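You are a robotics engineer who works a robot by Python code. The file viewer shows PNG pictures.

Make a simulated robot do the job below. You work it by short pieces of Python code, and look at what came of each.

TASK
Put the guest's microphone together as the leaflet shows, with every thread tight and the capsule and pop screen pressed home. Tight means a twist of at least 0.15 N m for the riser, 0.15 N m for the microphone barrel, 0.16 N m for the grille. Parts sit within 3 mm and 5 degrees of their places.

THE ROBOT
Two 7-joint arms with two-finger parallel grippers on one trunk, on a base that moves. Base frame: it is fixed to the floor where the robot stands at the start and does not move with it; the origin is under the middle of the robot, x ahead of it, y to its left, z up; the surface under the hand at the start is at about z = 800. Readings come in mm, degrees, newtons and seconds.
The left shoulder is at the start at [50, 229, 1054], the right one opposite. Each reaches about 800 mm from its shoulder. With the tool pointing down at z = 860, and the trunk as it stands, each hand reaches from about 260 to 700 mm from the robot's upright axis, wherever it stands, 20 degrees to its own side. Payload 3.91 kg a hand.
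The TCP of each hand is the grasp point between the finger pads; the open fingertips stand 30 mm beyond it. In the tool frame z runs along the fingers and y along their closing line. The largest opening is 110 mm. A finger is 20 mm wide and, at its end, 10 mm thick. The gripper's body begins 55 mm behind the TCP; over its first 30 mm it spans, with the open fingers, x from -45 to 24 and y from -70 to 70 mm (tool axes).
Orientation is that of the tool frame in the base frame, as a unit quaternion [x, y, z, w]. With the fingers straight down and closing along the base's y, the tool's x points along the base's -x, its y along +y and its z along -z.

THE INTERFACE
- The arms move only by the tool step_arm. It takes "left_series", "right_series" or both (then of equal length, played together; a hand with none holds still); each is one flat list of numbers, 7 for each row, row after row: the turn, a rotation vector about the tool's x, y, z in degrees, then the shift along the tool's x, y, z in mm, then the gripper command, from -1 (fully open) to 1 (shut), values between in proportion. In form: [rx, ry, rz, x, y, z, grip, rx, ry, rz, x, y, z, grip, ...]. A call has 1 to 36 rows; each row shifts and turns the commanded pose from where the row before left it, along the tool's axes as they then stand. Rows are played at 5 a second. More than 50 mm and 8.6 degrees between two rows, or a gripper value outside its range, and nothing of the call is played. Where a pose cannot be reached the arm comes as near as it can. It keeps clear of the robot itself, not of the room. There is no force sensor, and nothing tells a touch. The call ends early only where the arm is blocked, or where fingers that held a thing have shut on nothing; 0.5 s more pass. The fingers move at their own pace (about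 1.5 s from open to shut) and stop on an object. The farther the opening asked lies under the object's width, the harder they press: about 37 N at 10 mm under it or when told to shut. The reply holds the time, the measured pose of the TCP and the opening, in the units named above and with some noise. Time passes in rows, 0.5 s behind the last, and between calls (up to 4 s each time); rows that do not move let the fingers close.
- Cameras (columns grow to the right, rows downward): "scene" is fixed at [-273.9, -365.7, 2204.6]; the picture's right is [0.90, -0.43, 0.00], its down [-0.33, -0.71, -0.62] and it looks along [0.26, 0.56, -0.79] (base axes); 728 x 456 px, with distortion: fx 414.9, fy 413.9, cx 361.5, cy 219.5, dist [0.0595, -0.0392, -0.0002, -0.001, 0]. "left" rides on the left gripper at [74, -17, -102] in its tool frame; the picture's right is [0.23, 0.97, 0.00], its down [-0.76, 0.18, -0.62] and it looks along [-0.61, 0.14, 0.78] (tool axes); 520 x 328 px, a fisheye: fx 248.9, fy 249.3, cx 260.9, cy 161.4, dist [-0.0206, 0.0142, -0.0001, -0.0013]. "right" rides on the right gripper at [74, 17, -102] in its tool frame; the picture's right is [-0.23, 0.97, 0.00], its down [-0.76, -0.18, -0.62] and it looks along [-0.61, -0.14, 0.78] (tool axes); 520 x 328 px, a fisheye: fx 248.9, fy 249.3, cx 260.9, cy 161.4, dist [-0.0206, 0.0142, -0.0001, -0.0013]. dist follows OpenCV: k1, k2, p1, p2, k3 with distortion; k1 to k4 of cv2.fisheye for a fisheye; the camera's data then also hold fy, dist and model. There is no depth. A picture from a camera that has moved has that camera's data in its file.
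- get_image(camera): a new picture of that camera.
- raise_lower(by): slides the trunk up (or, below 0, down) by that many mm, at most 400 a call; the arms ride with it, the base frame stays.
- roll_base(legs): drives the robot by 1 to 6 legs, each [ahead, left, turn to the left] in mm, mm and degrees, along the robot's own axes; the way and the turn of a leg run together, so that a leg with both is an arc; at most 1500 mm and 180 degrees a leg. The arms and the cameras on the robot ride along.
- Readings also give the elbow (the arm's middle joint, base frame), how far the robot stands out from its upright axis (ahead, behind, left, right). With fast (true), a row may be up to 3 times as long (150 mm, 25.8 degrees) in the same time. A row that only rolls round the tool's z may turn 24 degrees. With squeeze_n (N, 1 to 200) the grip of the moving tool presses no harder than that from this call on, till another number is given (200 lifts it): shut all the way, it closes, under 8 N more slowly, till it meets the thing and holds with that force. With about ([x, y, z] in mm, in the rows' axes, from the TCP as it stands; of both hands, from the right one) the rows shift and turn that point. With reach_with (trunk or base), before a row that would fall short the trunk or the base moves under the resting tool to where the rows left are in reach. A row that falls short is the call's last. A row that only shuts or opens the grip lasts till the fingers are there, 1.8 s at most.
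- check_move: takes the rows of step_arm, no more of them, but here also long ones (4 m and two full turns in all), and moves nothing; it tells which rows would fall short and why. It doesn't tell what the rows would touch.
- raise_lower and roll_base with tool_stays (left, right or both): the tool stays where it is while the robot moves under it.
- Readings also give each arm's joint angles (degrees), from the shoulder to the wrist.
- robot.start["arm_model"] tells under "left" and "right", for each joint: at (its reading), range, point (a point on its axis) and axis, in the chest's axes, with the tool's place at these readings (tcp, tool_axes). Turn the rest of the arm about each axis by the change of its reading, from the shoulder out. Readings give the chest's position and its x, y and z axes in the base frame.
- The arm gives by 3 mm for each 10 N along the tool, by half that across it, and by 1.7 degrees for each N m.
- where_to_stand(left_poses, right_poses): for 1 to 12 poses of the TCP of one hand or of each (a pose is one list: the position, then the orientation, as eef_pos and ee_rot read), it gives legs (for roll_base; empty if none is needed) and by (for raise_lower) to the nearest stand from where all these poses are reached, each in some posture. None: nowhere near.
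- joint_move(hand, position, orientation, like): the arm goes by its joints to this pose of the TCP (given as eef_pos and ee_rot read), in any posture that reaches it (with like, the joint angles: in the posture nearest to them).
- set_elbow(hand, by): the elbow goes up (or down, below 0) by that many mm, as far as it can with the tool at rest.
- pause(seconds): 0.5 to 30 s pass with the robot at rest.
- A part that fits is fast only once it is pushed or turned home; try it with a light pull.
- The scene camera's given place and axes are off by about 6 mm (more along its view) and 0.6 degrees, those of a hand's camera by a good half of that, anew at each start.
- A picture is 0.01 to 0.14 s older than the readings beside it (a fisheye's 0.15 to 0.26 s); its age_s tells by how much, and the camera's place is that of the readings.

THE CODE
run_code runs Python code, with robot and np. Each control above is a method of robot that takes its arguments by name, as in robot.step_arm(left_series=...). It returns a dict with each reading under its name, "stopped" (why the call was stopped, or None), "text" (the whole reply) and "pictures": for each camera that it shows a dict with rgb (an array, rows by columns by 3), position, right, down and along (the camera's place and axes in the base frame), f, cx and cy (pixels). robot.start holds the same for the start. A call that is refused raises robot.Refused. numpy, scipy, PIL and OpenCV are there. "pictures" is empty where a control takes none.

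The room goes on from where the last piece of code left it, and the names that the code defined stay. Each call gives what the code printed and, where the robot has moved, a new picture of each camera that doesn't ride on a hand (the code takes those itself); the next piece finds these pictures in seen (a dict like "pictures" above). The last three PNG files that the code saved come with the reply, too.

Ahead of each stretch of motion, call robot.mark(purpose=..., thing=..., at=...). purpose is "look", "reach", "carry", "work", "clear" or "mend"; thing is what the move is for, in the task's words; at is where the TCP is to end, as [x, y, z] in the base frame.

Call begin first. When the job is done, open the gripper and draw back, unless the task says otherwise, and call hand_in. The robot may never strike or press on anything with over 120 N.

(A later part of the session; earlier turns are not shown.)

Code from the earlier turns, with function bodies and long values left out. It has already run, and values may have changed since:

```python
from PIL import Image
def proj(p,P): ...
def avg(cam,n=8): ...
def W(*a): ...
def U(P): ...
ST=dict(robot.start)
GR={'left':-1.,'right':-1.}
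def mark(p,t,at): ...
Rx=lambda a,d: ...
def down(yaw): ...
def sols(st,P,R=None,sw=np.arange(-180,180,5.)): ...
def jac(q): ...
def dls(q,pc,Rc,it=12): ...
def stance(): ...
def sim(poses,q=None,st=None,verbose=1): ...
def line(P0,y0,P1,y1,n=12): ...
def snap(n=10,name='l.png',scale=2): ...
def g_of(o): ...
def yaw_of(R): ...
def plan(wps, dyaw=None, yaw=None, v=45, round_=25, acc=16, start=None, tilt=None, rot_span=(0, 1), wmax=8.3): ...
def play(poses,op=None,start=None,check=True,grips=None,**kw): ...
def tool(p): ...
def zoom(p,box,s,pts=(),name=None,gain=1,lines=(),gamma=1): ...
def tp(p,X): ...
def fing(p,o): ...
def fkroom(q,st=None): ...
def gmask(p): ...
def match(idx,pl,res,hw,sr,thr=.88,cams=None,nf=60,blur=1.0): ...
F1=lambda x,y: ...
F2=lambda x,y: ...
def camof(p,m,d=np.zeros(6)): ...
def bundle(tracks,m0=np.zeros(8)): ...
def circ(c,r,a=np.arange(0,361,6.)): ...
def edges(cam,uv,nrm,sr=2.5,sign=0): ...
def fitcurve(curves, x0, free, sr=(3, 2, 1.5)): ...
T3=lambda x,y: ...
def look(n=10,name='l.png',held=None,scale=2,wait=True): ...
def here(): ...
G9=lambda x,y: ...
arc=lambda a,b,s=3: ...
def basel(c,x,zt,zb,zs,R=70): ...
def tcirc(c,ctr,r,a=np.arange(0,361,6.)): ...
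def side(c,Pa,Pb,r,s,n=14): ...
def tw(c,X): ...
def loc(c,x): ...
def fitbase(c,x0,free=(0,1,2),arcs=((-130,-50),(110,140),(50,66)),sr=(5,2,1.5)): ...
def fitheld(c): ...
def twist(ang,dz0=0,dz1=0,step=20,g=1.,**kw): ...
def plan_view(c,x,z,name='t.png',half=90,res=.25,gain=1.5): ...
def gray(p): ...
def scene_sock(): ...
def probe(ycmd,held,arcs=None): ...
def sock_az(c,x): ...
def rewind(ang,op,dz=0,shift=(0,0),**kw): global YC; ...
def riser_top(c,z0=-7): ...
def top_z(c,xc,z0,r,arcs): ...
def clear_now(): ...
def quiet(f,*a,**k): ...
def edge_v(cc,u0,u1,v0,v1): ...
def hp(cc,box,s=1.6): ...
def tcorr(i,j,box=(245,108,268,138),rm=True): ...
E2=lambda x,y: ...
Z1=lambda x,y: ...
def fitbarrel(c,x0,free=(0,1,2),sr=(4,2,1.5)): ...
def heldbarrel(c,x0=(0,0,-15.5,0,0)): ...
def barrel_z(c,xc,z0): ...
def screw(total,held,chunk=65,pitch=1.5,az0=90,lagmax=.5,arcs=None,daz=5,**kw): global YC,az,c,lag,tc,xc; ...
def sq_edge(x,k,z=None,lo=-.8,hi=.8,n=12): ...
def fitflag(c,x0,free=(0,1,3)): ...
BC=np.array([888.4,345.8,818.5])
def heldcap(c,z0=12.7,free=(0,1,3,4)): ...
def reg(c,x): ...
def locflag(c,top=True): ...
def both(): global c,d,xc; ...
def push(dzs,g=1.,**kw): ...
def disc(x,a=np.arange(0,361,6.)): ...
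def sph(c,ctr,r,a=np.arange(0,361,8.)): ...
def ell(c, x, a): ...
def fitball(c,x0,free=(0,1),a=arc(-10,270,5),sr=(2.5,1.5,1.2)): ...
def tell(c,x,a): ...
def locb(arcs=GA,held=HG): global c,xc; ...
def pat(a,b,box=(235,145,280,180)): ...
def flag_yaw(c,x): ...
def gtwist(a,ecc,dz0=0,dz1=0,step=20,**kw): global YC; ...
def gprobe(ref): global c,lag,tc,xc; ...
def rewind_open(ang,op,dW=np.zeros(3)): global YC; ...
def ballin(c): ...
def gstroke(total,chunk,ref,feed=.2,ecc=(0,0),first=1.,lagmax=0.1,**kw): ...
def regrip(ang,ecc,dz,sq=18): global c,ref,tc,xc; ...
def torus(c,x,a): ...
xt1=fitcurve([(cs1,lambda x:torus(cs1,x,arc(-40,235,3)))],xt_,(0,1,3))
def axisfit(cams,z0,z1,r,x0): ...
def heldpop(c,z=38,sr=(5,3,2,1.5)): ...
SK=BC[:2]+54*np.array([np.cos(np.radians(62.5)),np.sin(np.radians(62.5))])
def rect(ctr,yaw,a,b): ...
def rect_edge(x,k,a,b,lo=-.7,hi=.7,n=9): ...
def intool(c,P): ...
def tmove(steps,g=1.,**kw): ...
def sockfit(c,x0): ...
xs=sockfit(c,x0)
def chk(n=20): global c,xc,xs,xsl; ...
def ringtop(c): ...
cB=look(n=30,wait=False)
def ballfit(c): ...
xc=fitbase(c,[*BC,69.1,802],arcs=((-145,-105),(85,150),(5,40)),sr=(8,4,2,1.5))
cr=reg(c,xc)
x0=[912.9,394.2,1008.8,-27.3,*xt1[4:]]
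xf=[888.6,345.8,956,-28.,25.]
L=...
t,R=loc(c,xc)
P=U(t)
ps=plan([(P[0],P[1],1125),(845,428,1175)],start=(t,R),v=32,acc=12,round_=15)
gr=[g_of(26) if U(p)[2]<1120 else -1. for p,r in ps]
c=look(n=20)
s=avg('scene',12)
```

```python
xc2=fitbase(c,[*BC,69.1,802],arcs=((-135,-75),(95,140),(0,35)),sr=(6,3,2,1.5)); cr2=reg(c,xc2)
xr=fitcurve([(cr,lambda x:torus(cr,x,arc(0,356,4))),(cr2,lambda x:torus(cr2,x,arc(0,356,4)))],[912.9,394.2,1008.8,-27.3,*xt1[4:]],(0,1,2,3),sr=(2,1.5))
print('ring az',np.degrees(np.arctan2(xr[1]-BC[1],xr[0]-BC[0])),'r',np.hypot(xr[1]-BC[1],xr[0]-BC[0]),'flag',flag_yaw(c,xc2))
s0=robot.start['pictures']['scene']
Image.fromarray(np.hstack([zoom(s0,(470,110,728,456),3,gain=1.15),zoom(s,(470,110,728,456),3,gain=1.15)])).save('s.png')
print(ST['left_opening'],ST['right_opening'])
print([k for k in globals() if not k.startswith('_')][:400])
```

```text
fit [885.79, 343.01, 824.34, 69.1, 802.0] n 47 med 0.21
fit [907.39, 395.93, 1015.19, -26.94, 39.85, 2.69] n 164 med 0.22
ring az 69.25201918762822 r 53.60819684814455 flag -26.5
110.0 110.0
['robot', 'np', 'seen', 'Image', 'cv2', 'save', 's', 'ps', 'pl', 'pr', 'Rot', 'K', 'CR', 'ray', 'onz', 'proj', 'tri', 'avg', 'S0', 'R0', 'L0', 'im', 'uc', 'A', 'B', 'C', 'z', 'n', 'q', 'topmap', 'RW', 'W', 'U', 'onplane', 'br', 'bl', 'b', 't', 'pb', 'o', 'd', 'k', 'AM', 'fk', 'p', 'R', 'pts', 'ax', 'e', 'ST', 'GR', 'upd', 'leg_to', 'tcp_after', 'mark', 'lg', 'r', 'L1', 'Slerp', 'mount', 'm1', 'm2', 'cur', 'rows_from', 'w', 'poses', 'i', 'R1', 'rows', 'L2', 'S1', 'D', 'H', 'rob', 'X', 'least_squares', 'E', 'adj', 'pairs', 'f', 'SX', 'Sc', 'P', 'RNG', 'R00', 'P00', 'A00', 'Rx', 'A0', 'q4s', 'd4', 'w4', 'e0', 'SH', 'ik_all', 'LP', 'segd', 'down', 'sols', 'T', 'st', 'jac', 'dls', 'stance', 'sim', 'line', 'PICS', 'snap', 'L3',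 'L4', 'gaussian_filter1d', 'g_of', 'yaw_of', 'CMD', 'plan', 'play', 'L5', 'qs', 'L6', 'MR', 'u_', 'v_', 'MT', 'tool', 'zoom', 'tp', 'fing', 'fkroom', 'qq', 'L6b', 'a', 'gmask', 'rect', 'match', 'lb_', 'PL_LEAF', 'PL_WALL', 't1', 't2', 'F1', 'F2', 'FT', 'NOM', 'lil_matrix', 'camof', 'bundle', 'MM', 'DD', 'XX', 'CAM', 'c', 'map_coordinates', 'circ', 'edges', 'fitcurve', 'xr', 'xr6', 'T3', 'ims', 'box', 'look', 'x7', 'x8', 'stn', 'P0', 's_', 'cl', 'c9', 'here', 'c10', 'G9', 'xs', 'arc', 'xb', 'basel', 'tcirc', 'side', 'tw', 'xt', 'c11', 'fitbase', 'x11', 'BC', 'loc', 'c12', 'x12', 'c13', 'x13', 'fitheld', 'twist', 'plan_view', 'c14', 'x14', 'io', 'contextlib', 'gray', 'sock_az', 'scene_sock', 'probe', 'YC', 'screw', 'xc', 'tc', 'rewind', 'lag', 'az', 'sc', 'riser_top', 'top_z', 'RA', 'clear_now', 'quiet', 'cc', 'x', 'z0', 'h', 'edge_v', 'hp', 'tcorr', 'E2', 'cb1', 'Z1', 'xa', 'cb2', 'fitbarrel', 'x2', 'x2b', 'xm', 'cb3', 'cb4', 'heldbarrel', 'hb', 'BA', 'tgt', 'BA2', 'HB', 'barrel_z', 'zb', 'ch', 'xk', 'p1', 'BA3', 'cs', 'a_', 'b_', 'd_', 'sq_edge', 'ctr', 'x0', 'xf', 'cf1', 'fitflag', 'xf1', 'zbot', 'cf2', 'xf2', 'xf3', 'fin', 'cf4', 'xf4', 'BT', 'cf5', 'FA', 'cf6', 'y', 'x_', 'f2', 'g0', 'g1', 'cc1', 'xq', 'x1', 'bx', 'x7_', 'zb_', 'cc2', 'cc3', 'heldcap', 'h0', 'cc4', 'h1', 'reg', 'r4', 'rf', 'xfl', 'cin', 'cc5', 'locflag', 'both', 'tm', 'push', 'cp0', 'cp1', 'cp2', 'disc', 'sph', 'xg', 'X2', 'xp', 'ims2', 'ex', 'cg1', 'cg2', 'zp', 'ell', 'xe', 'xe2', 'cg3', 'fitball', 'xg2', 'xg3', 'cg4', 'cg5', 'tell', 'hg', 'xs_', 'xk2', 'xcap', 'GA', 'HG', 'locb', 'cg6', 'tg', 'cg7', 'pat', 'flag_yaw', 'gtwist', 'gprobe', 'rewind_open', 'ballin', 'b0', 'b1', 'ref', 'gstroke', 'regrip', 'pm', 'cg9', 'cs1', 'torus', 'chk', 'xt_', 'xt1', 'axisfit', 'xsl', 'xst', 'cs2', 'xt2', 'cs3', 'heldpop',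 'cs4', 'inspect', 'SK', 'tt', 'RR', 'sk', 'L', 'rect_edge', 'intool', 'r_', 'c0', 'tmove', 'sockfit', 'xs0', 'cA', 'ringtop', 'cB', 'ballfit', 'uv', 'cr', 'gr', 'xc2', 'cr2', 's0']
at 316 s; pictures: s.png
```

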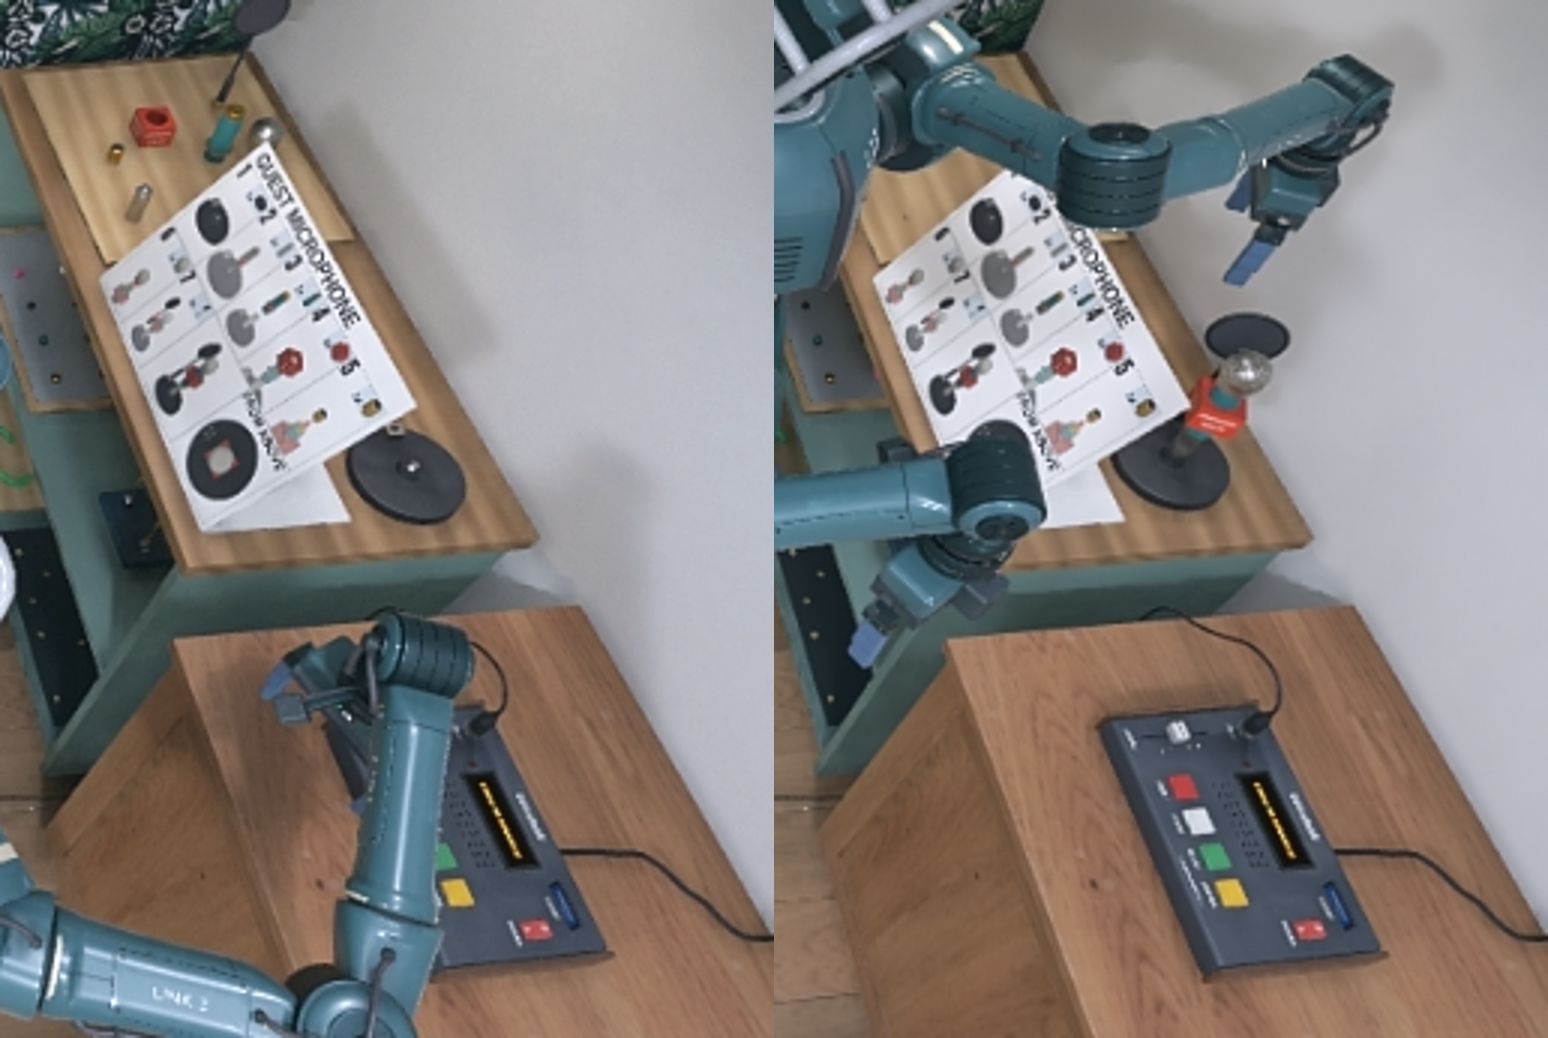

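```python
def ballfit2(c,x0,arcs,free=(0,1)):
    def sil(x,a):
        C=W(np.array(x[:3])); d=C-c['position']; D=np.linalg.norm(d); d/=D; e1=np.cross(c['down'],d); e1/=np.linalg.norm(e1); e2=np.cross(d,e1); r=x[3]; a=np.radians(a)[:,None]
        return C-d*r*r/D+r*np.sqrt(1-r*r/D/D)*(np.cos(a)*e1+np.sin(a)*e2)
    x=fitcurve([(c,lambda x,a=a:sil(x,arc(*a))) for a in arcs],x0,free,sr=(4,2,1.5)); return x,proj(c,sil(x,arc(0,360,5)))
xr0=[912.9,394.2,1008.8,-27.3,*xt1[4:]]
ims=[]
xc3=fitbase(c,[*BC[:2],819.5,69.1,802],free=(0,1),arcs=((-135,-75),(95,140),(0,35)),sr=(6,3,2,1.5)); cr3=reg(c,xc3)
for nm,cc,box in (('close',cr,(130,20,290,190)),('far',cr3,(150,20,310,190))):
    print(nm)
    a=fitcurve([(cc,lambda x:torus(cc,x,arc(0,356,4)))],xr0,(0,1,2,3),sr=(3,2,1.5))
    b=fitcurve([(cc,lambda x:torus(cc,x,arc(0,356,4)))],xr0,(0,1,3),sr=(3,2,1.5))
    xb_,uvb=ballfit2(cc,[*BC[:2],1007.5,26],((10,200,4),),free=(0,1,3))
    ims.append(zoom(cc,box,5,gain=1.6,pts=list(proj(cc,torus(cc,xr0,arc(0,356,6)))),lines=[uvb,proj(cc,circ(BC,69.1,arc(0,361,4))),proj(cc,rect([*SK,836.7],-27.5,10.4,8.3))]))
Image.fromarray(np.hstack(ims)).save('z.png')
```

```text
fit [887.66, 340.98, 819.5, 69.1, 802.0] n 48 med 0.2
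close
fit [913.18, 394.16, 1008.71, -27.5, 39.85, 2.69] n 79 med 0.21
fit [913.13, 394.17, 1008.8, -27.48, 39.85, 2.69] n 79 med 0.21
fit [889.18, 344.31, 1007.5, 25.6] n 46 med 0.22
far
fit [903.98, 398.53, 1021.25, -27.09, 39.85, 2.69] n 82 med 0.2
fit [912.83, 394.92, 1008.8, -27.44, 39.85, 2.69] n 86 med 0.26
fit [889.54, 345.28, 1007.5, 25.53] n 47 med 0.21
at 316 s; pictures: z.png
```

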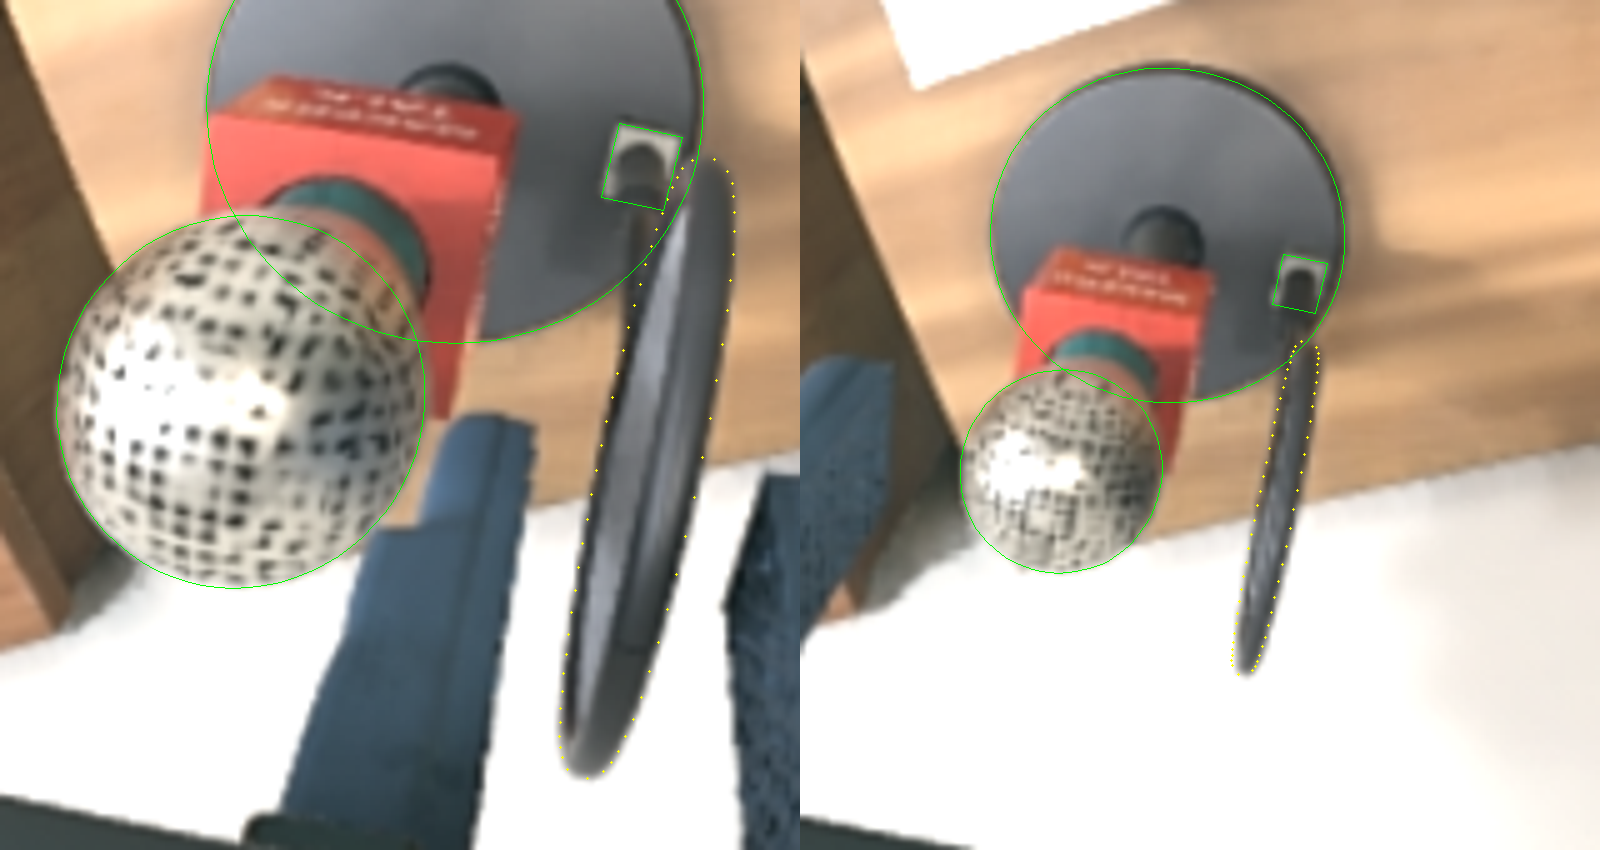

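Request:
hand_in()

```text
Handed in.
```

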